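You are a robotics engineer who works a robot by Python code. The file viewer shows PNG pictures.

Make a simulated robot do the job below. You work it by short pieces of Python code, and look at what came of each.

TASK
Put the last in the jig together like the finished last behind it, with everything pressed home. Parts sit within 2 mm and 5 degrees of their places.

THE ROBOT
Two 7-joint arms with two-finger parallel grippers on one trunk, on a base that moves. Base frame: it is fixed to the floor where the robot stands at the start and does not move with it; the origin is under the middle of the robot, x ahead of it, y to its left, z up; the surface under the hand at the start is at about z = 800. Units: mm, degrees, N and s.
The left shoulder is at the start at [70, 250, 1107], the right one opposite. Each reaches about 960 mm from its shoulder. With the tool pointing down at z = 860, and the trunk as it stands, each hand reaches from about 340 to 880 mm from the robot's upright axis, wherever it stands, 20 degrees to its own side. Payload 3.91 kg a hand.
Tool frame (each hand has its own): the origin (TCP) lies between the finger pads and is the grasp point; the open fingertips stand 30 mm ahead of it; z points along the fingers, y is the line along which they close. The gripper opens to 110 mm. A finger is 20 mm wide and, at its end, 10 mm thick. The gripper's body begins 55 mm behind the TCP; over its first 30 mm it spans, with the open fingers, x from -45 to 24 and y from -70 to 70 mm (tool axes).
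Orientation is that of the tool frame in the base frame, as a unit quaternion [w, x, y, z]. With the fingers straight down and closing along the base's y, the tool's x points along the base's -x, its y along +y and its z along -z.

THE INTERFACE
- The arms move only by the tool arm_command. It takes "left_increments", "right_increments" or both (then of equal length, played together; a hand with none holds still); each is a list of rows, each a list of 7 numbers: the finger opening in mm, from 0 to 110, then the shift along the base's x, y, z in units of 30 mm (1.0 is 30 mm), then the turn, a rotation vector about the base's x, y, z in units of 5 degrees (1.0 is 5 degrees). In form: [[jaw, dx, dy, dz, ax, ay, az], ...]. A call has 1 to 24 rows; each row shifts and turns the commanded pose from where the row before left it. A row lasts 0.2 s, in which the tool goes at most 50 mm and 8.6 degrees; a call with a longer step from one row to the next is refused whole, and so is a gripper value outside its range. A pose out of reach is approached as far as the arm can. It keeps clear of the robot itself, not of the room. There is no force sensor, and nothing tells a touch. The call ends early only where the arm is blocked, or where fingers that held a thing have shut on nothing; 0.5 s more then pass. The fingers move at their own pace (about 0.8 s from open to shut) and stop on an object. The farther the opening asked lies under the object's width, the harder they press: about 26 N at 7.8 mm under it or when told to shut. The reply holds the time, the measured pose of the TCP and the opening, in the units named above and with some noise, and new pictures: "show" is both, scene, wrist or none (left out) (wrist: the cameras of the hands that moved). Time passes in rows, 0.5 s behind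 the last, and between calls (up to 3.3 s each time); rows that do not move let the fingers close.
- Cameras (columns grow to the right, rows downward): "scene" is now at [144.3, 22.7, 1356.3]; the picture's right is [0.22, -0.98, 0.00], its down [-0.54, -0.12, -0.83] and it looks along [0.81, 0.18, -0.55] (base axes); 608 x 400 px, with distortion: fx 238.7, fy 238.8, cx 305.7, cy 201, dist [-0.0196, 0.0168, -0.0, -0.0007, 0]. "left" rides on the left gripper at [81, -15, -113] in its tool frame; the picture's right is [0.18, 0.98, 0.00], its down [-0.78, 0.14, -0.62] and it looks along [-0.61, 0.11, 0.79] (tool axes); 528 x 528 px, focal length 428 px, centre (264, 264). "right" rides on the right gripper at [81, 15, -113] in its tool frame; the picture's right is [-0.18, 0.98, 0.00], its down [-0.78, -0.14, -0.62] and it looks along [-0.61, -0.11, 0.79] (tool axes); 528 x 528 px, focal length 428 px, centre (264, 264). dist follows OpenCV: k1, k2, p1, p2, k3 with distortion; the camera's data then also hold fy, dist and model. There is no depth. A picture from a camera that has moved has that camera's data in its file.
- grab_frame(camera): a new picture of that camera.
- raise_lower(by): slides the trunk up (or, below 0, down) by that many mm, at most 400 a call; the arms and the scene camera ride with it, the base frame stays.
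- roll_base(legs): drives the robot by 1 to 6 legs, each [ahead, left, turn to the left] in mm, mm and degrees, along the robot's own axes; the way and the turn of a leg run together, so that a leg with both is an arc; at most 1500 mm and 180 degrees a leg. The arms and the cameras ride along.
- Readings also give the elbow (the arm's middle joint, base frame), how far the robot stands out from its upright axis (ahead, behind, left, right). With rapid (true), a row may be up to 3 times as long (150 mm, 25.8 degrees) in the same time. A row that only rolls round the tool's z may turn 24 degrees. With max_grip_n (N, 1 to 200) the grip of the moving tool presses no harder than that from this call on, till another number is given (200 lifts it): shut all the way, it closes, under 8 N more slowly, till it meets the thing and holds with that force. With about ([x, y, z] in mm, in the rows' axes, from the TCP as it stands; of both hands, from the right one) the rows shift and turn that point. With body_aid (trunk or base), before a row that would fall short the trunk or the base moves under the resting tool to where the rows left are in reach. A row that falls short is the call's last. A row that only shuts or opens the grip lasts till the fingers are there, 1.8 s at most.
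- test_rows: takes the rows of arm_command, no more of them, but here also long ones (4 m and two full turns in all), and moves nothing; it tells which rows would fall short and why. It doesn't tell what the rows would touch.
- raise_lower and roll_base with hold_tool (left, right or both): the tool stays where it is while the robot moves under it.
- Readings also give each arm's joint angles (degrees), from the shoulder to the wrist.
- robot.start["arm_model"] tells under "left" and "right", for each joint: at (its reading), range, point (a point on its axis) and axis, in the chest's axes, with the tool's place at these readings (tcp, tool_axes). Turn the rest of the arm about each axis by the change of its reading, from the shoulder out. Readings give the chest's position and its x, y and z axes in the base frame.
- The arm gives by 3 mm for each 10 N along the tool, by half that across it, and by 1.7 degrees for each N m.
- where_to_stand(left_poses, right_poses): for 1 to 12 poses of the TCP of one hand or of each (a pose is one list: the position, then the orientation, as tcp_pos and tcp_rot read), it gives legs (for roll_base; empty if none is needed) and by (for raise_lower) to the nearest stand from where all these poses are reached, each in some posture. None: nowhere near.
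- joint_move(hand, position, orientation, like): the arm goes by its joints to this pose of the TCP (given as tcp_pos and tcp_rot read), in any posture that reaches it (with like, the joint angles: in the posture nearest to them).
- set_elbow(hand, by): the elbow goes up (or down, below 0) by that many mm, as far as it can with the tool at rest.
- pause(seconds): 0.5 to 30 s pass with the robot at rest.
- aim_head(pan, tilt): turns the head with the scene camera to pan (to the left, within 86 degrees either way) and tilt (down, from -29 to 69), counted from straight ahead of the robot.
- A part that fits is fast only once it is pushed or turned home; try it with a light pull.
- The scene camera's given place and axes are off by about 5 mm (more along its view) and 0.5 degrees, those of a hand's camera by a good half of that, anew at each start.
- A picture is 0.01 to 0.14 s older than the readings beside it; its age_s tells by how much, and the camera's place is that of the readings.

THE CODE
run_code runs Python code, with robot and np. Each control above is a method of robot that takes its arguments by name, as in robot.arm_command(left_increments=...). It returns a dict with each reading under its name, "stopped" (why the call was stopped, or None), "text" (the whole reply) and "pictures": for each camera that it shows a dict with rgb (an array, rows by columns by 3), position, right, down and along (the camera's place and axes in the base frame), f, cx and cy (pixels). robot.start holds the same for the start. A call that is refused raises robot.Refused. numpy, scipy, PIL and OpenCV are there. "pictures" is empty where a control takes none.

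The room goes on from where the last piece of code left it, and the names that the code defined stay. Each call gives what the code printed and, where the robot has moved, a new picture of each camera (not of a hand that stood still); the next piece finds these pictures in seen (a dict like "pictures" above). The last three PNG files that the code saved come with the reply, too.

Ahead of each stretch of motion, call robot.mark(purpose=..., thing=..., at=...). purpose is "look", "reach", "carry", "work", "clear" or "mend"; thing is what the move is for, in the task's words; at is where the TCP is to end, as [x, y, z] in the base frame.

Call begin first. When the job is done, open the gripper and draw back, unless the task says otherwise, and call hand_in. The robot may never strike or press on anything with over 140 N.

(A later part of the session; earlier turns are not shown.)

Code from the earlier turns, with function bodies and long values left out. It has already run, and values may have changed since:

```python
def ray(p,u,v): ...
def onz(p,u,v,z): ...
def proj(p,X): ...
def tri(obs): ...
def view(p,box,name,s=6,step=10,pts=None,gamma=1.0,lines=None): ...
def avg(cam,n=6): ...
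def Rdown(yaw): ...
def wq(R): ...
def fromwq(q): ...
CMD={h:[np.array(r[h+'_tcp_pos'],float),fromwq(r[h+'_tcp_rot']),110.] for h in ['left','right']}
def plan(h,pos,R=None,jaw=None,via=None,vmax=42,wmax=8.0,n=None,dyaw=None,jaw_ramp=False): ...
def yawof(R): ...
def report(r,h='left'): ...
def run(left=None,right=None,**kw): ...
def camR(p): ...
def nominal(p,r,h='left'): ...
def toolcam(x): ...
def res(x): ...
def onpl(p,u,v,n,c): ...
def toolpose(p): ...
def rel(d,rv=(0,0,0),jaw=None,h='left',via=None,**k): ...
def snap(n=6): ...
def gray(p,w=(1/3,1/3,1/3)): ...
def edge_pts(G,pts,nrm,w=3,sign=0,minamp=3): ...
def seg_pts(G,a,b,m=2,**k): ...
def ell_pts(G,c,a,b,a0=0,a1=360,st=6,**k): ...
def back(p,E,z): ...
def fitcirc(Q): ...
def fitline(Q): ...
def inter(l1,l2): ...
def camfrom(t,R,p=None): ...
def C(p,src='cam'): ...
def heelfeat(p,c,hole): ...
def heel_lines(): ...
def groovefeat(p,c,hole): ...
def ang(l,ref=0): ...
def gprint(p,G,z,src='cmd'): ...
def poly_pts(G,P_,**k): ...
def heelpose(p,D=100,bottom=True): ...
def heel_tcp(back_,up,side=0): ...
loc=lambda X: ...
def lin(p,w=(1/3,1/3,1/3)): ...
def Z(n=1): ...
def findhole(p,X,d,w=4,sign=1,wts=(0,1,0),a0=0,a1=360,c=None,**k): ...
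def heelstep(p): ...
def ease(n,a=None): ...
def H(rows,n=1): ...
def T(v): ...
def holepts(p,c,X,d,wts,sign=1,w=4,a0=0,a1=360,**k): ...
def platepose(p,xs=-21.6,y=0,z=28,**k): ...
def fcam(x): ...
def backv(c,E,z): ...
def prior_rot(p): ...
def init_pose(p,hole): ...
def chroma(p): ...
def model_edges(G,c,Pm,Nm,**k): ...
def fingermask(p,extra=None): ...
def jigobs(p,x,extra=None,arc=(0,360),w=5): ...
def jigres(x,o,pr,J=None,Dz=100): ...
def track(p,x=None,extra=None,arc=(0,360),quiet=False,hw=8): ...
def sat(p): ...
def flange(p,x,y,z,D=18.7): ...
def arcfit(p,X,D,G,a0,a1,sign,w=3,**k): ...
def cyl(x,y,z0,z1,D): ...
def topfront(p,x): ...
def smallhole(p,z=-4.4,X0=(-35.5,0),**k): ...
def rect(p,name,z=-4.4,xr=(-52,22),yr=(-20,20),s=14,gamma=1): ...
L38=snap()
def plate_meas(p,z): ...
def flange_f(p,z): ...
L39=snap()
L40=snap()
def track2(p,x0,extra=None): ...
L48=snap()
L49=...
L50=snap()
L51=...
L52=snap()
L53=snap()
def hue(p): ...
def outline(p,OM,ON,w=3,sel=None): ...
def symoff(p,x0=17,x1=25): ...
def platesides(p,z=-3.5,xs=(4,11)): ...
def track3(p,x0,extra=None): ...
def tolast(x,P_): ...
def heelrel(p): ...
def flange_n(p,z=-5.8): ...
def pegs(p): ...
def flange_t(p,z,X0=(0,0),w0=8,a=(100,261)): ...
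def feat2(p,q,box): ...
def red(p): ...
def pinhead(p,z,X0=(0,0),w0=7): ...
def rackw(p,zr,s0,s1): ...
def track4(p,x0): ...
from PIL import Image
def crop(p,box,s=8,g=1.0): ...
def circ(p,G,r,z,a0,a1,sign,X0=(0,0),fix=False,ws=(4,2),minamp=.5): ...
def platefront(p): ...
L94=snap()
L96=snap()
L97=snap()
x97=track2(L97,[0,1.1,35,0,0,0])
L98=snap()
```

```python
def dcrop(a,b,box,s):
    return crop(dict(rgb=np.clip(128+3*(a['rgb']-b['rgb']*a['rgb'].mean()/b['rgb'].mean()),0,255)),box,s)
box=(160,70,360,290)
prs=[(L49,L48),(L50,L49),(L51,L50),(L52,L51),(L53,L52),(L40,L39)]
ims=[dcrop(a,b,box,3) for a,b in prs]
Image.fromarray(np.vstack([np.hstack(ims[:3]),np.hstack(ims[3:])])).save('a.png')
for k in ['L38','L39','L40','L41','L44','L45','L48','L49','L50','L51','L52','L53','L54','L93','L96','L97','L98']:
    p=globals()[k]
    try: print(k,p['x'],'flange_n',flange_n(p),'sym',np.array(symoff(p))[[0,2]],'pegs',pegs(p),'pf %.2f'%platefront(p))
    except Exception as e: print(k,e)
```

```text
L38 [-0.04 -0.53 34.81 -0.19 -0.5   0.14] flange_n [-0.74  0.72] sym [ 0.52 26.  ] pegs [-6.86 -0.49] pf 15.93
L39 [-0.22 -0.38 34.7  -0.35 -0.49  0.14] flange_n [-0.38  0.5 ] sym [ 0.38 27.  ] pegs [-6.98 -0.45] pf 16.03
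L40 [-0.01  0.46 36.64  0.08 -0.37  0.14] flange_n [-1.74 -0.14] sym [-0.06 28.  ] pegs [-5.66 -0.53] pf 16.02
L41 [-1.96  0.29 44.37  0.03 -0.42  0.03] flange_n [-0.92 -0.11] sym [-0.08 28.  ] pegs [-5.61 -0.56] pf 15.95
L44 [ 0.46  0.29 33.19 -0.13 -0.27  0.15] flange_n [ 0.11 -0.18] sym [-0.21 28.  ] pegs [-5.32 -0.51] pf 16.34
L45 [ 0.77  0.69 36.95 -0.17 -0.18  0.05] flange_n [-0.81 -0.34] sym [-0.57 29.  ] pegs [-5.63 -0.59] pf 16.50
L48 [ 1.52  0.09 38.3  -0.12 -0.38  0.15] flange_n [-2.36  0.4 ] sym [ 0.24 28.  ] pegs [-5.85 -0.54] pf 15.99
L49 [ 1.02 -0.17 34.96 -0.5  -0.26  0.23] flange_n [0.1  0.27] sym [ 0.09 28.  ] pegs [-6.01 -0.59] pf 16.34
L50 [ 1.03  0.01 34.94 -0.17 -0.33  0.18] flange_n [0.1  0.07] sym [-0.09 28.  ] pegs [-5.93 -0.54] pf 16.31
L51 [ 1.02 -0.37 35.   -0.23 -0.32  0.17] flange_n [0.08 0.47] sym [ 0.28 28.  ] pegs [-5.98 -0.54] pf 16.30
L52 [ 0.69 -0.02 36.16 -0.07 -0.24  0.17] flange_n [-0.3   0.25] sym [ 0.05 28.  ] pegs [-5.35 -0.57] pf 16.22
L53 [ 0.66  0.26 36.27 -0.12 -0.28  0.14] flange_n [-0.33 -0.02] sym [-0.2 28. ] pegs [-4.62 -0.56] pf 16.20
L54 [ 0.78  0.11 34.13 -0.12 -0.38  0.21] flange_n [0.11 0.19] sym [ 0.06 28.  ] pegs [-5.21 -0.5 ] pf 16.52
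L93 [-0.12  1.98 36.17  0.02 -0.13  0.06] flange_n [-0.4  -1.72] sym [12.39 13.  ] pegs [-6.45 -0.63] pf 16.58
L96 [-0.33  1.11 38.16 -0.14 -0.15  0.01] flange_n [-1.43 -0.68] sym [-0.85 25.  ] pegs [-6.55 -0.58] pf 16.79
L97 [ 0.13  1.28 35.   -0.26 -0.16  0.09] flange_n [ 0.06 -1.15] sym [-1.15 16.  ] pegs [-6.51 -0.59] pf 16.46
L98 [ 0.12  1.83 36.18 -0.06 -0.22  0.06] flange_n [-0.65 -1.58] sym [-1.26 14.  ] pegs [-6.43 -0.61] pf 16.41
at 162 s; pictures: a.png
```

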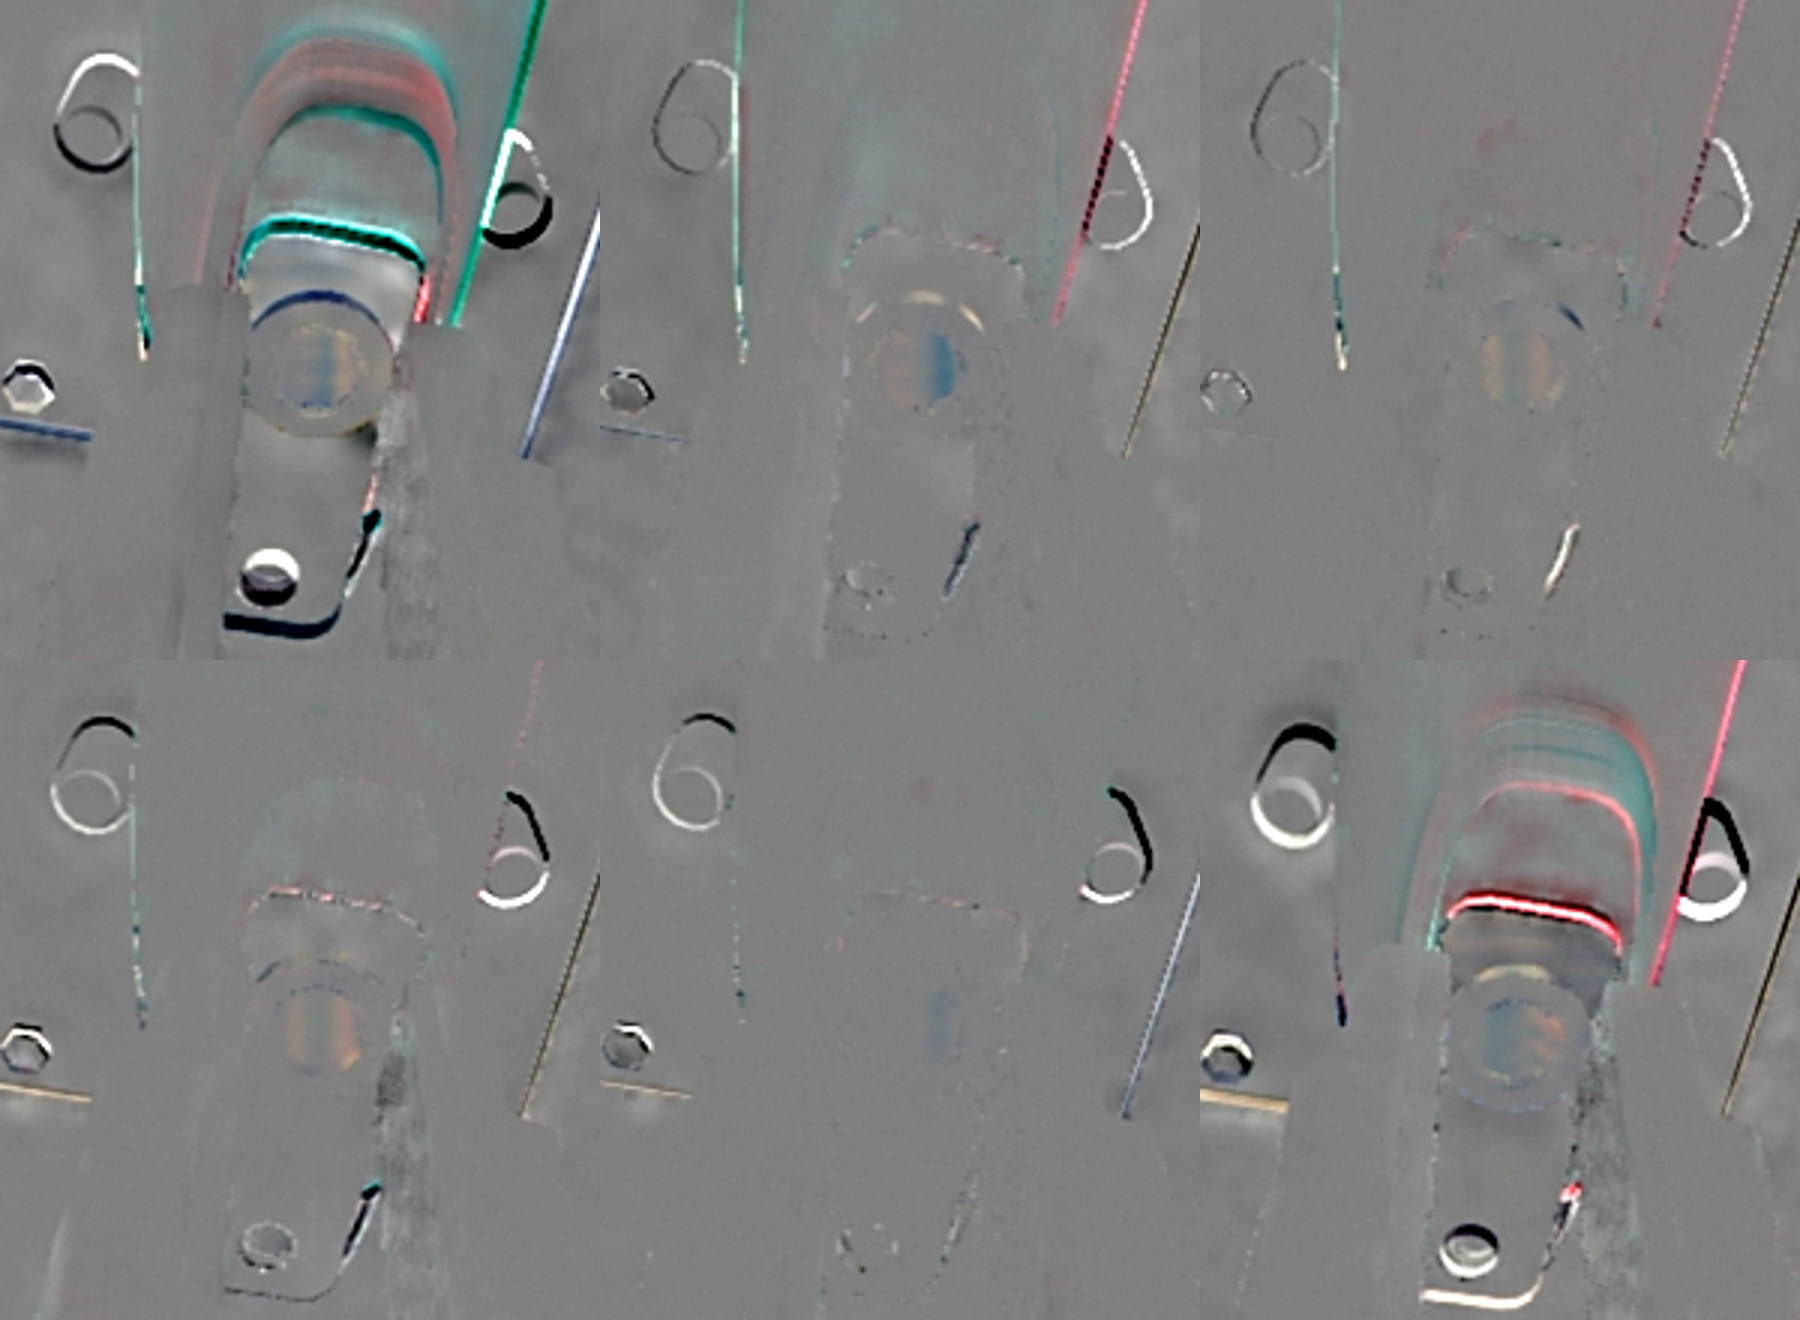

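```python
robot.mark(purpose="mend", thing="thimble", at=[461.0,471.8,980.0])
c0=CMD['left'][0].copy()
rows=plan('left',c0+T([0,0.3,-50.0]),jaw=0,n=8)
CMD['left'][0]=c0+T([0,0.3,-50.0])
rows+=plan('left',np.array([461.07,471.82,979.5]),jaw=0,n=4)
CMD['left'][0]=c0
r=run(H(rows,1))
L99=snap()
x99=track2(L99,[0,1.3,71.5,0,0,0]); print(symoff(L99), pegs(L99), platefront(L99))
p=L99; z=p['x'][2]; G=lin(p,(1,0,0))
print('hole',arcfit(p,[0.3,0.1,z-3],15,G,-60,50,1,w=2))
print('tip',arcfit(p,[0.2,0.2,63.7],14,G,-60,50,-1,w=2))
view(L99,(160,60,380,280),'a.png',5,20)
```

```text
t 164.9 left pos [458.8, 469.8, 979.4] cmd [461.07 471.82 979.5 ] err [-2.27 -2.02 -0.1 ] yaw 99.17 roterr [-0.    0.   -0.03] gap 17.5 stopped None
  joints [73.7, 82.8, -62.7, 115.1, 92.7, -100.9, 131.2] chest [3.8, 2.5, 1110.5] elbow [140.1, 643.2, 1099.5]
cam-derived tool [460.6  466.43 979.28] yaw 99.21 z axis(deg) [0.11 0.12] minus reading [ 1.8  -3.37 -0.12] minus cmd [-0.47 -5.39 -0.22]
last in tool [ 0.56  2.16 70.4  -0.1  -0.19  0.04] 17
(np.float64(-1.124099873840876), np.float64(11.010110884877388), 26, np.float64(0.04019474364335178)) [-6.55 -0.54] 16.116730273639575
hole (array([ 0.61,  0.49, 67.4 ]), array([ 0.65,  0.49, 14.94,  0.03]), 28)
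tip (array([ 0.28,  0.28, 63.7 ]), array([ 0.26,  0.29, 14.03,  0.05]), 28)
at 165 s; pictures: scene, left, a.png
```

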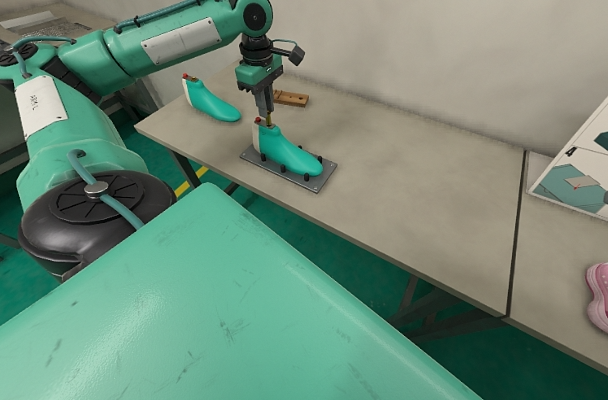

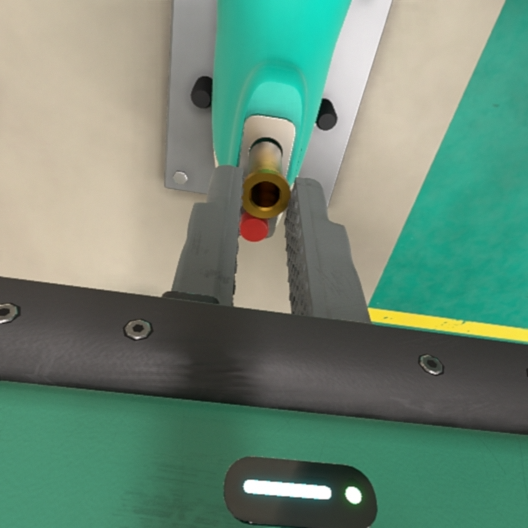

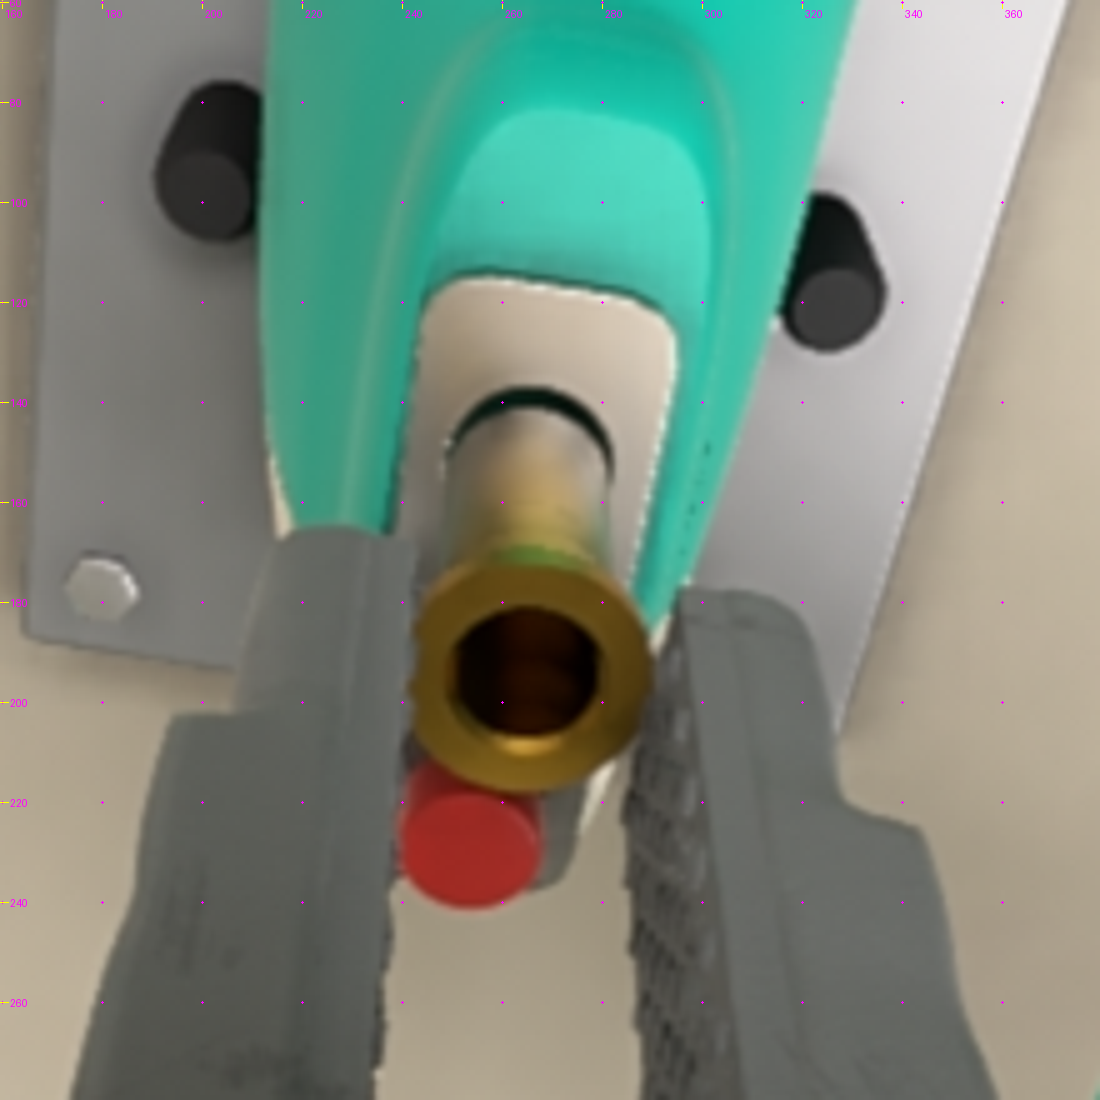

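```python
robot.mark(purpose="mend", thing="thimble", at=[460.6,471.4,944.0])
r=run(H(rel(T([0.3,0.5,12.5]),jaw=0,via=[T([0.3,0.5,2.5])],n=4),1))
L100=snap()
x100=track2(L100,[0.2,1.5,59,0,0,0]); print(symoff(L100), pegs(L100), platefront(L100))
view(L100,(160,60,380,280),'a.png',5,20)
```

```text
t 166.0 left pos [459.2, 470.1, 966.2] cmd [460.62 471.44 967.  ] err [-1.42 -1.34 -0.8 ] yaw 99.17 roterr [-0.    0.   -0.03] gap 17.5 stopped None
  joints [72.4, 83.2, -63.4, 115.6, 91.8, -99.0, 131.3] chest [3.9, 2.5, 1110.4] elbow [134.8, 643.1, 1098.9]
cam-derived tool [461.44 465.3  965.65] yaw 99.22 z axis(deg) [0.08 0.16] minus reading [ 2.24 -4.8  -0.55] minus cmd [ 0.82 -6.14 -1.35]
last in tool [ 0.05  1.58 57.7  -0.09 -0.21  0.12] 17
(np.float64(-1.294673102149236), np.float64(11.02420867438678), 17, np.float64(0.0562927626809379)) [-6.44 -0.6 ] 16.453815845524858
at 166 s; pictures: scene, left, a.png
```

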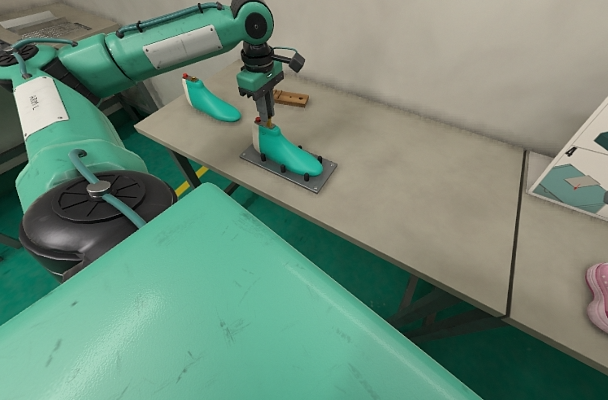

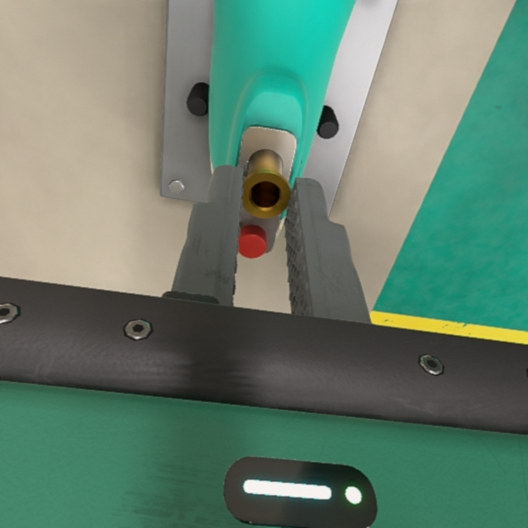

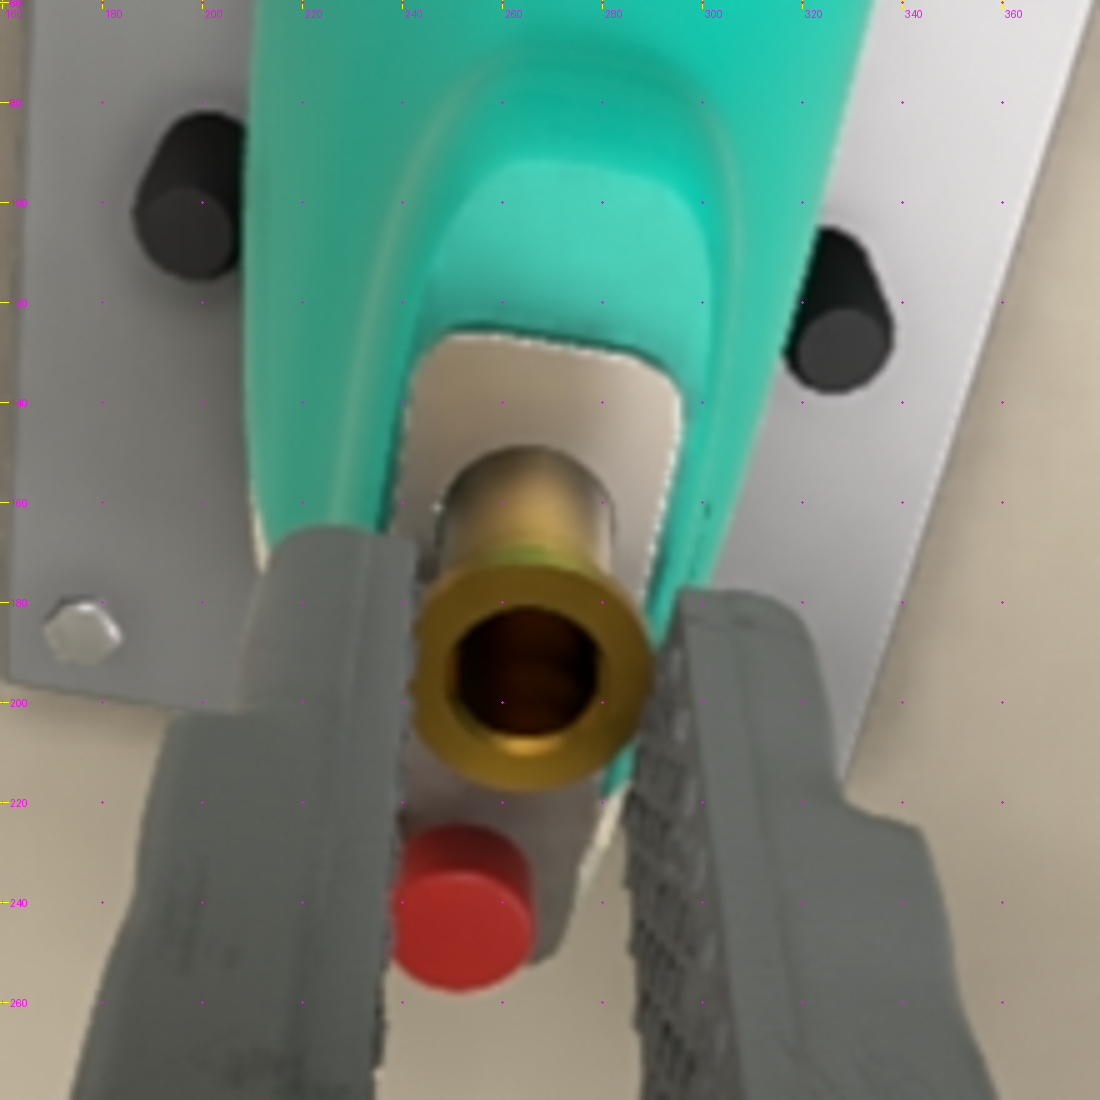

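```python
robot.mark(purpose="work", thing="thimble", at=[460.6,471.4,944.0])
r=run(H(rel(T([0,0,24.3]),jaw=0,n=7),1))
L101=snap()
x101=track2(L101,[0,1.3,36,0,0,0]); print(symoff(L101), pegs(L101), platefront(L101), flange_n(L101))
view(np.clip(128+3*(L101['rgb']-L97['rgb']),0,255),(160,80,380,300),'b.png',5,20)
```

```text
t 167.7 left pos [458.5, 468.3, 944.8] cmd [460.62 471.44 942.7 ] err [-2.12 -3.14  2.1 ] yaw 99.17 roterr [ 0.01 -0.16 -0.03] gap 17.5 stopped None
  joints [70.0, 83.7, -64.5, 116.0, 90.2, -95.8, 131.1] chest [3.7, 2.3, 1110.6] elbow [134.1, 643.9, 1097.6]
cam-derived tool [459.51 466.04 945.09] yaw 99.31 z axis(deg) [0.18 0.15] minus reading [ 1.01 -2.26  0.29] minus cmd [-1.11 -5.41  2.39]
last in tool [ 0.05  0.95 35.08 -0.22 -0.21  0.17] 17
(np.float64(-1.115497926668577), np.float64(10.859185901300071), 16, np.float64(0.07584002173061861)) [-6.47 -0.56] 16.38226256329218 [ 0.1  -0.81]
at 168 s; pictures: scene, left, b.png
```

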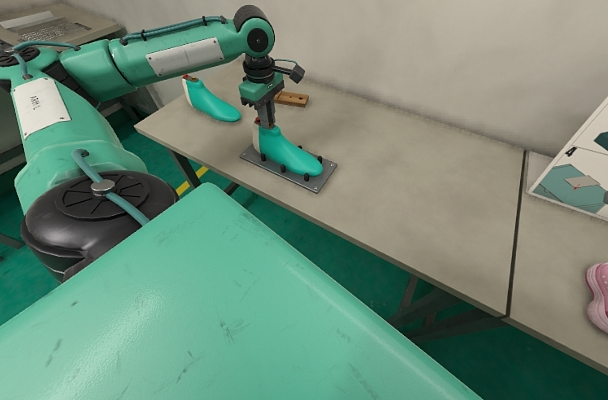

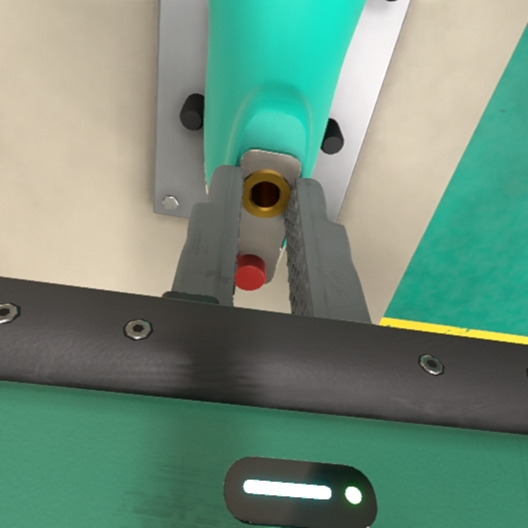

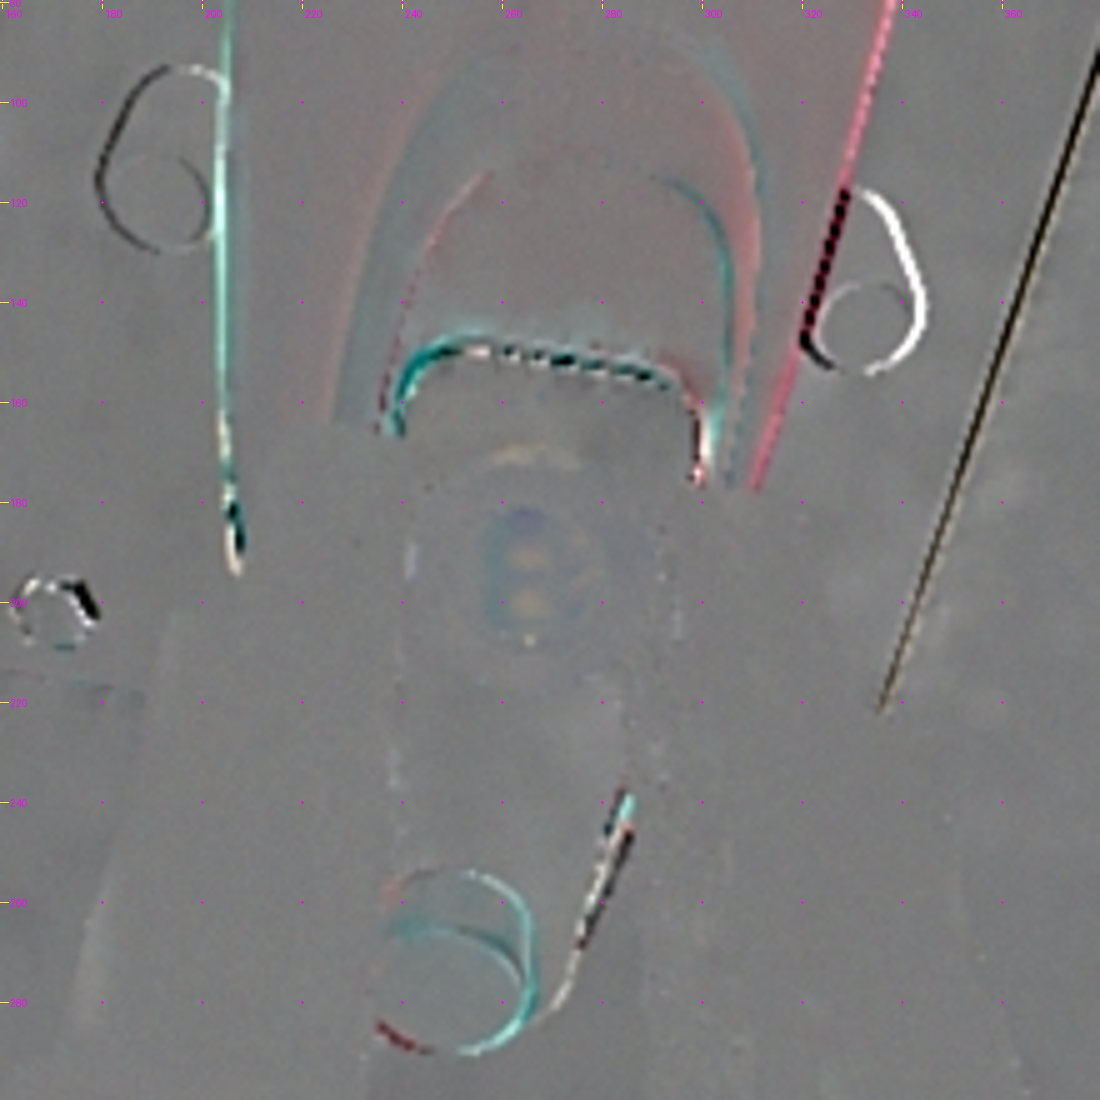

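```python
r=run(H(rel(T([0,0,6.3]),jaw=0,n=4),1))
L102=snap()
x102=track2(L102,x101); print(symoff(L102), pegs(L102), platefront(L102), flange_n(L102))
box=(160,70,360,290)
Image.fromarray(np.hstack([dcrop(L102,L101,box,4),dcrop(L102,L97,box,4)])).save('a.png')
```

```text
t 168.8 left pos [458.4, 468.3, 944.7] cmd [460.62 471.44 936.4 ] err [-2.22 -3.14  8.3 ] yaw 99.24 roterr [ 0.1  -0.24  0.04] gap 17.5 stopped None
  joints [69.8, 83.6, -64.5, 115.9, 90.0, -95.6, 131.0] chest [1.6, -0.8, 1110.1] elbow [134.1, 643.9, 1097.6]
cam-derived tool [458.96 465.94 943.84] yaw 99.28 z axis(deg) [0.34 0.25] minus reading [ 0.56 -2.36 -0.86] minus cmd [-1.66 -5.5   7.44]
last in tool [-0.09  0.71 34.94 -0.35 -0.14  0.11] 17
(np.float64(-1.0213033786606207), np.float64(11.03678302093225), 20, np.float64(0.16067936612037154)) [-6.54 -0.59] 16.50344689361642 [ 0.32 -0.59]
at 169 s; pictures: scene, a.png
```

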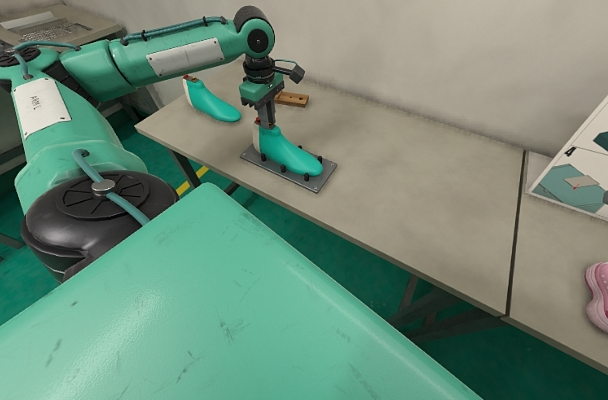

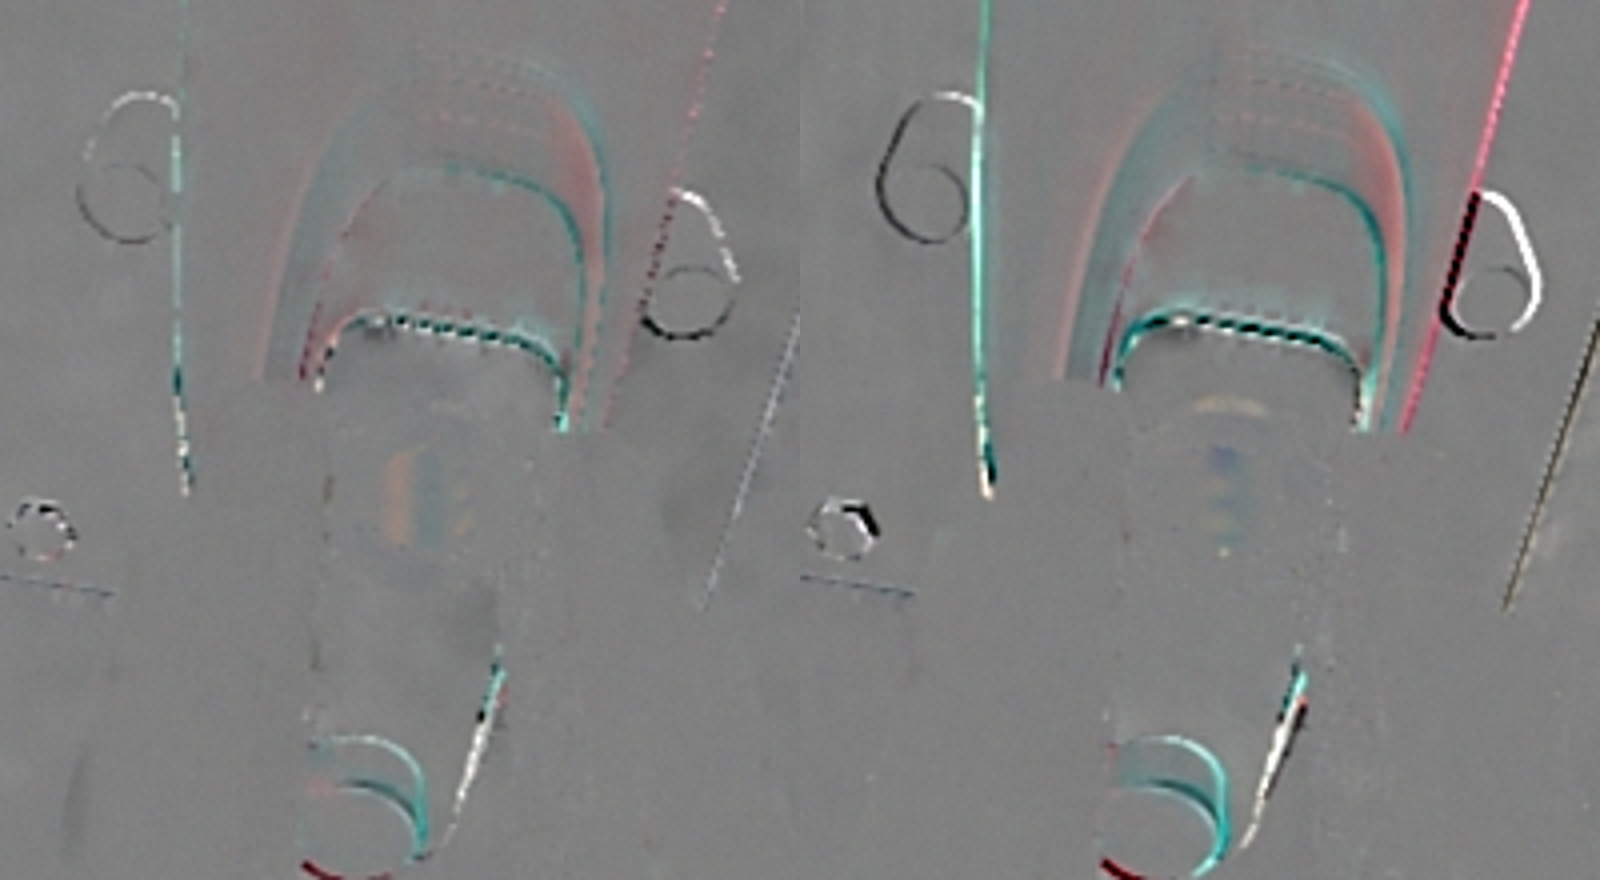

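```python
r=run(H(rel(T([0,0,-6.3]),jaw=0,n=5),1))
L103=snap()
x103=track2(L103,x101); print(symoff(L103), pegs(L103), platefront(L103), flange_n(L103))
box=(160,70,360,290)
Image.fromarray(np.hstack([dcrop(L103,L102,box,4),dcrop(L103,L101,box,4)])).save('a.png')
```

```text
t 170.1 left pos [458.6, 468.3, 944.8] cmd [460.62 471.44 942.7 ] err [-2.02 -3.14  2.1 ] yaw 99.24 roterr [0.16 0.01 0.04] gap 17.5 stopped None
  joints [69.9, 83.6, -64.4, 115.9, 90.3, -95.9, 131.0] chest [3.0, 0.1, 1110.0] elbow [129.4, 645.2, 1098.9]
cam-derived tool [460.98 465.56 944.23] yaw 99.30 z axis(deg) [ 0.1 -0. ] minus reading [ 2.38 -2.74 -0.57] minus cmd [ 0.36 -5.89  1.53]
last in tool [-0.06  0.69 34.83 -0.09 -0.21  0.14] 17
(np.float64(-1.052256602244808), np.float64(10.951472470006035), 20, np.float64(0.08934712926591594)) [-6.43 -0.5 ] 16.527272898851095 [ 0.36 -0.58]
at 170 s; pictures: scene, a.png
```

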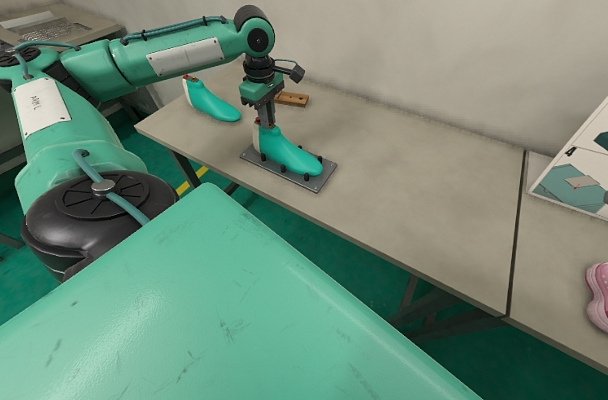

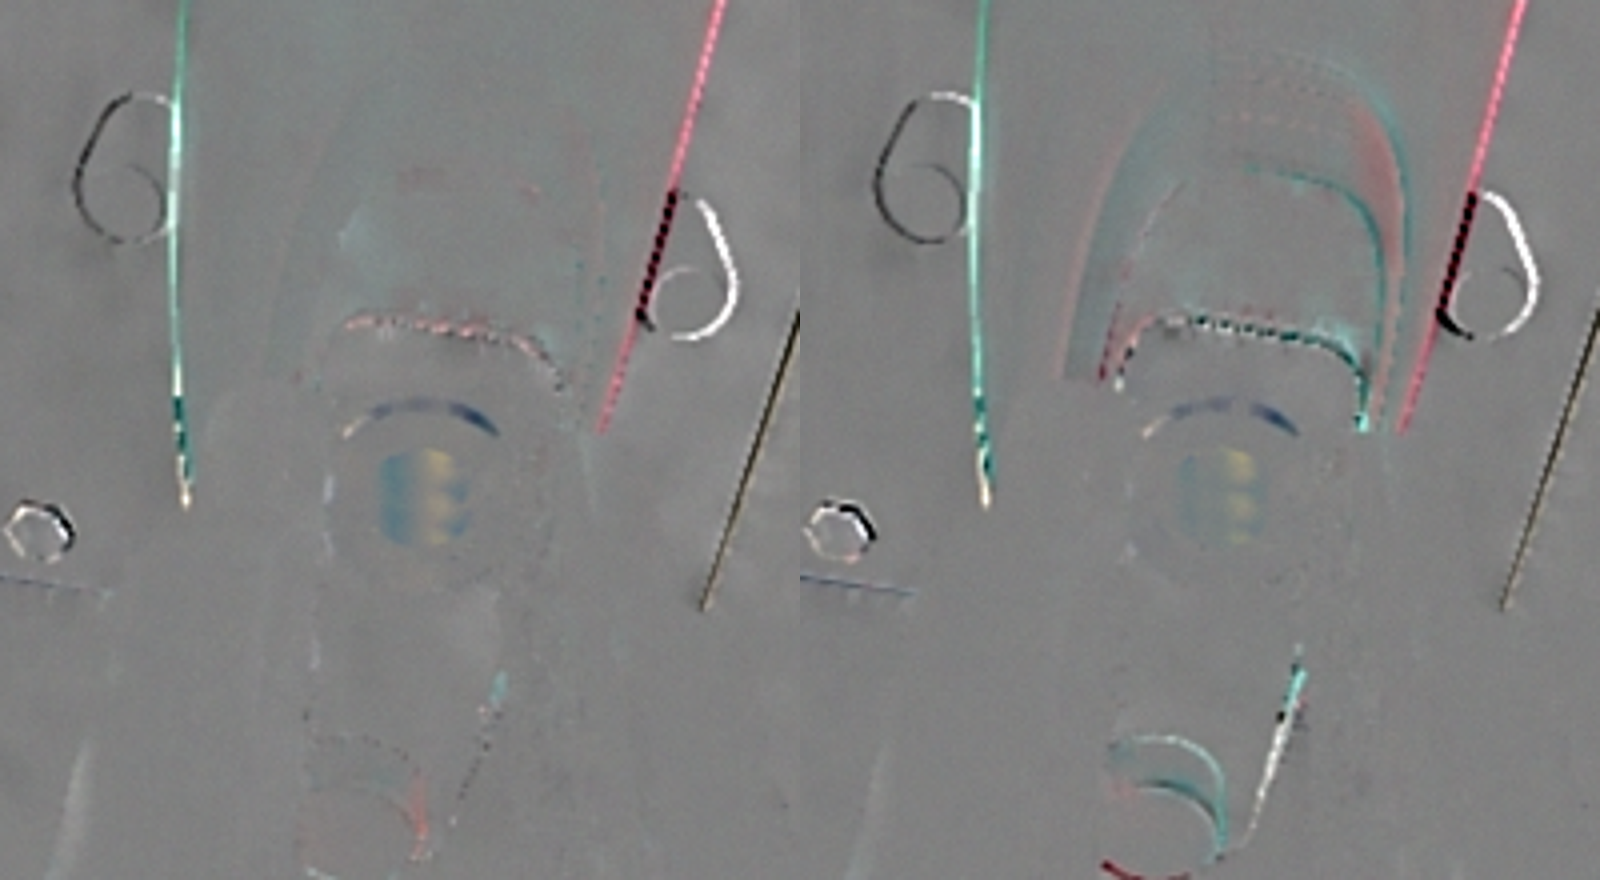

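```python
robot.mark(purpose="work", thing="thimble", at=[460.6,471.4,945.2])
r=run([[0,0,0,0,0,0,0]]*2+H(rel(T([0,0,-2.5]),jaw=0,n=5),1),max_grip_n=1)
L104=snap()
x104=track2(L104,x103); print(symoff(L104), pegs(L104), platefront(L104), flange_n(L104))
box=(160,70,360,290)
Image.fromarray(np.hstack([dcrop(L104,L103,box,4),crop(L104,box,4)])).save('a.png')
```

```text
t 171.8 left pos [459.8, 470.5, 944.4] cmd [460.62 471.44 945.2 ] err [-0.82 -0.94 -0.8 ] yaw 99.24 roterr [0.07 0.09 0.04] gap 18.2 stopped None
  joints [69.9, 83.5, -64.3, 115.7, 90.4, -96.0, 130.8] chest [3.4, 0.3, 1110.0] elbow [129.4, 645.2, 1098.9]
cam-derived tool [461.23 466.27 944.72] yaw 99.13 z axis(deg) [-0.04 -0.14] minus reading [ 1.43 -4.23  0.32] minus cmd [ 0.6  -5.18 -0.48]
last in tool [ 0.41  1.69 35.08  0.03 -0.28  0.01] 17
(np.float64(-1.1032405571821082), np.float64(11.022376429635276), 18, np.float64(0.04753990717447885)) [-6.55 -0.57] 16.24865482966907 [-0.25 -1.52]
at 172 s; pictures: scene, a.png
```

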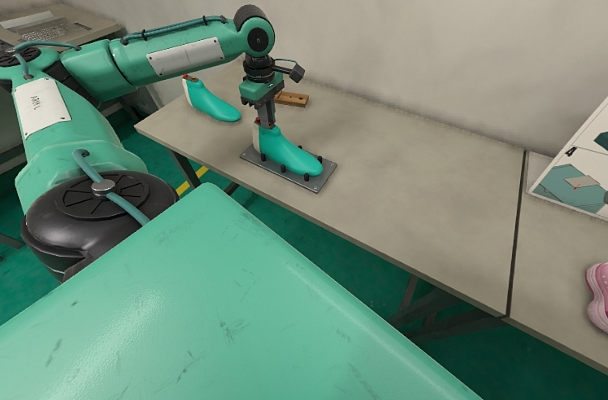

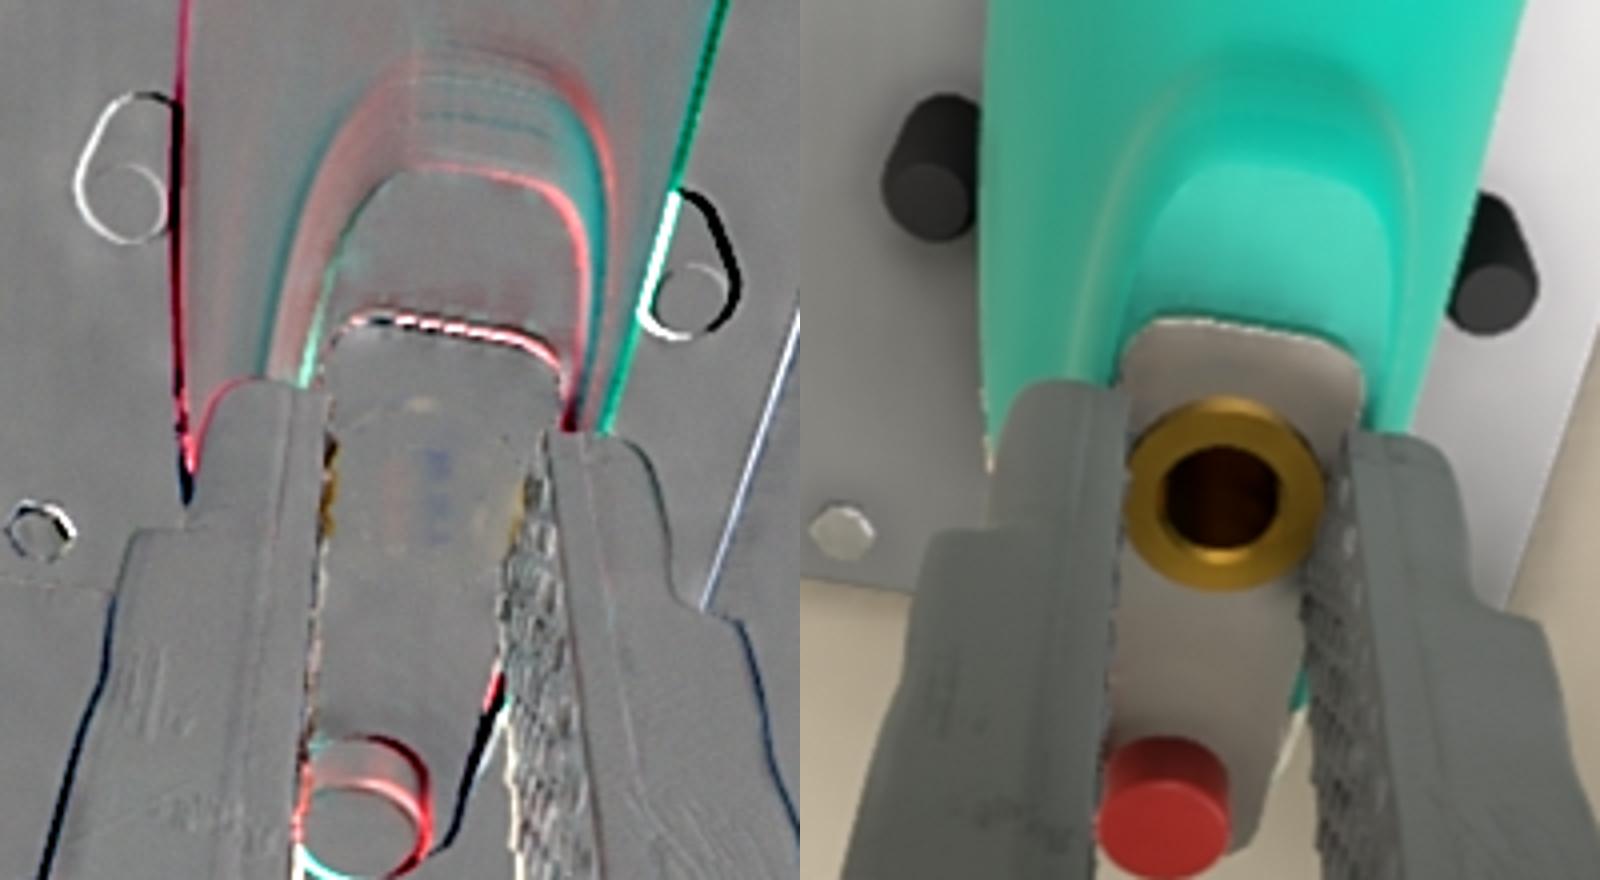

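```python
robot.mark(purpose="mend", thing="thimble", at=[460.3,471.3,946.0])
rows=[[23,0,0,0,0,0,0]]
c0=CMD['left'][2]; CMD['left'][2]=23
rows+=H(rel(T([0.1,0.2,-0.8]),jaw=23,n=2),1); CMD['left'][2]=c0
r=run(rows,max_grip_n=200)
L105=snap()
x105=track2(L105,x104); print(symoff(L105), pegs(L105), platefront(L105), flange_n(L105), circ(L105,lin(L105,(0,0,1)),9.6,-5.8,110,251,1,X0=(0,-1)))
box=(160,70,360,290)
Image.fromarray(np.hstack([dcrop(L105,L104,box,4),crop(L105,box,4)])).save('a.png')
```

```text
t 173.2 left pos [458.9, 469.1, 945.8] cmd [460.44 471.31 946.  ] err [-1.54 -2.21 -0.2 ] yaw 99.24 roterr [-0.01  0.16  0.04] gap 23.2 stopped None
  joints [70.0, 83.5, -64.2, 115.7, 90.6, -96.3, 130.9] chest [2.4, 0.1, 1110.9] elbow [136.8, 643.9, 1095.0]
cam-derived tool [460.82 466.4  946.23] yaw 99.17 z axis(deg) [-0.12 -0.16] minus reading [ 1.92 -2.7   0.43] minus cmd [ 0.38 -4.91  0.23]
last in tool [ 0.1   1.66 36.78  0.11 -0.32  0.03] 17
(np.float64(-1.1470872069438338), np.float64(10.972415134384658), 16, np.float64(0.051446296362862506)) [-6.57 -0.64] 16.254735022829024 [-0.1  -1.53] [-0.03 -1.51 19.22  0.03]
at 173 s; pictures: scene, left, a.png
```

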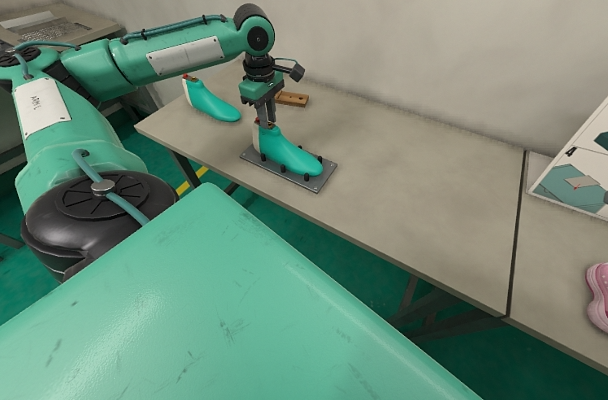

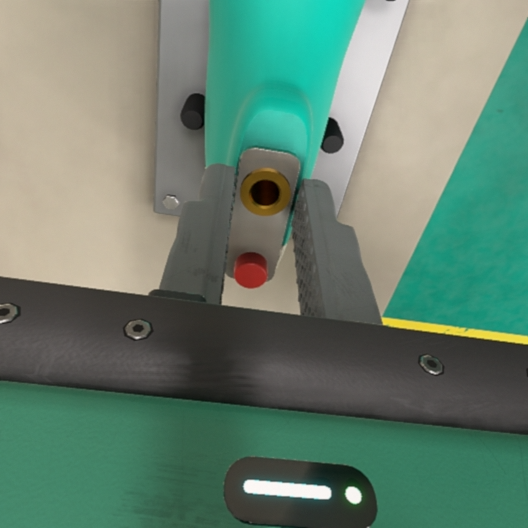

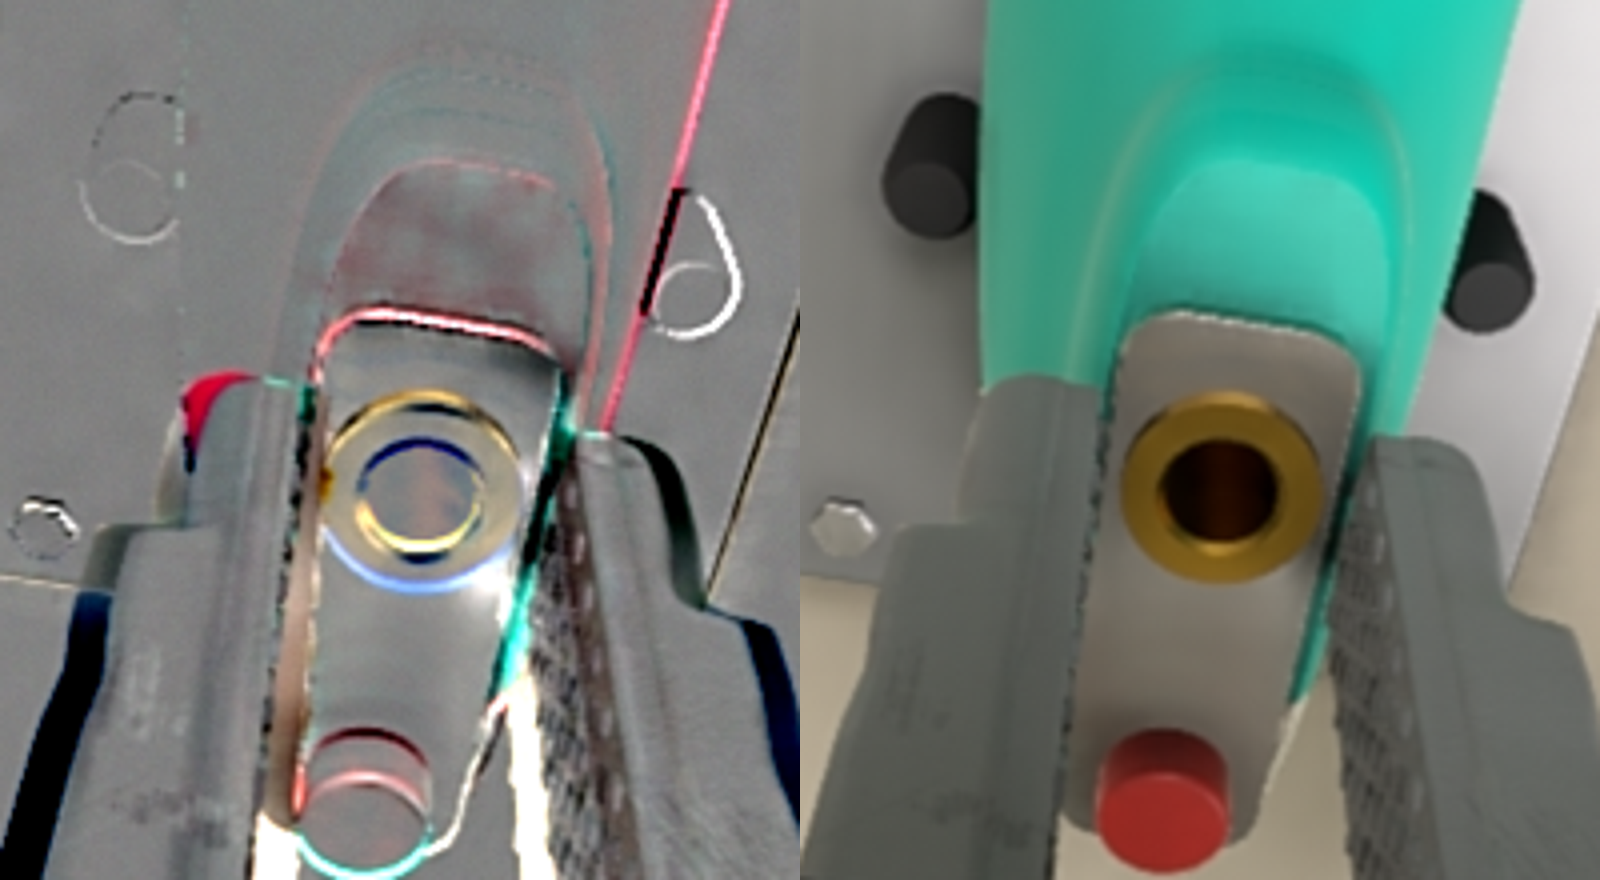

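```python
robot.mark(purpose="mend", thing="thimble", at=[460.2,471.3,944.6])
r=run(H(rel(T([0.0,0.15,1.4]),jaw=23,n=2),1)+[[0,0,0,0,0,0,0]])
L106=snap()
x106=track2(L106,x105); print(symoff(L106), pegs(L106), platefront(L106), flange_n(L106))
box=(160,70,360,290)
Image.fromarray(np.hstack([dcrop(L106,L103,box,4),crop(L106,box,4)])).save('a.png')
Image.fromarray(np.hstack([dcrop(L39,L38,box,4),dcrop(L39,L97,box,4)])).save('b.png')
```

```text
t 174.4 left pos [458.4, 470.8, 942.1] cmd [460.29 471.29 944.6 ] err [-1.89 -0.49 -2.5 ] yaw 99.24 roterr [-0.01  0.16  0.04] gap 20.9 stopped None
  joints [69.7, 83.6, -64.3, 115.7, 90.5, -95.8, 130.8] chest [2.4, 0.1, 1110.9] elbow [130.7, 645.6, 1098.6]
cam-derived tool [460.17 466.64 943.87] yaw 99.15 z axis(deg) [-0.1  -0.04] minus reading [ 1.77 -4.16  1.77] minus cmd [-0.12 -4.65 -0.73]
last in tool [ 0.85  0.75 33.66  0.1  -0.32  0.13] 17
(np.float64(-0.5331097047021256), np.float64(10.998362179557729), 29, np.float64(0.14709047355212115)) [-6.5  -0.46] 16.219373333504343 [-0.1 -0.8]
at 174 s; pictures: scene, a.png, b.png
```

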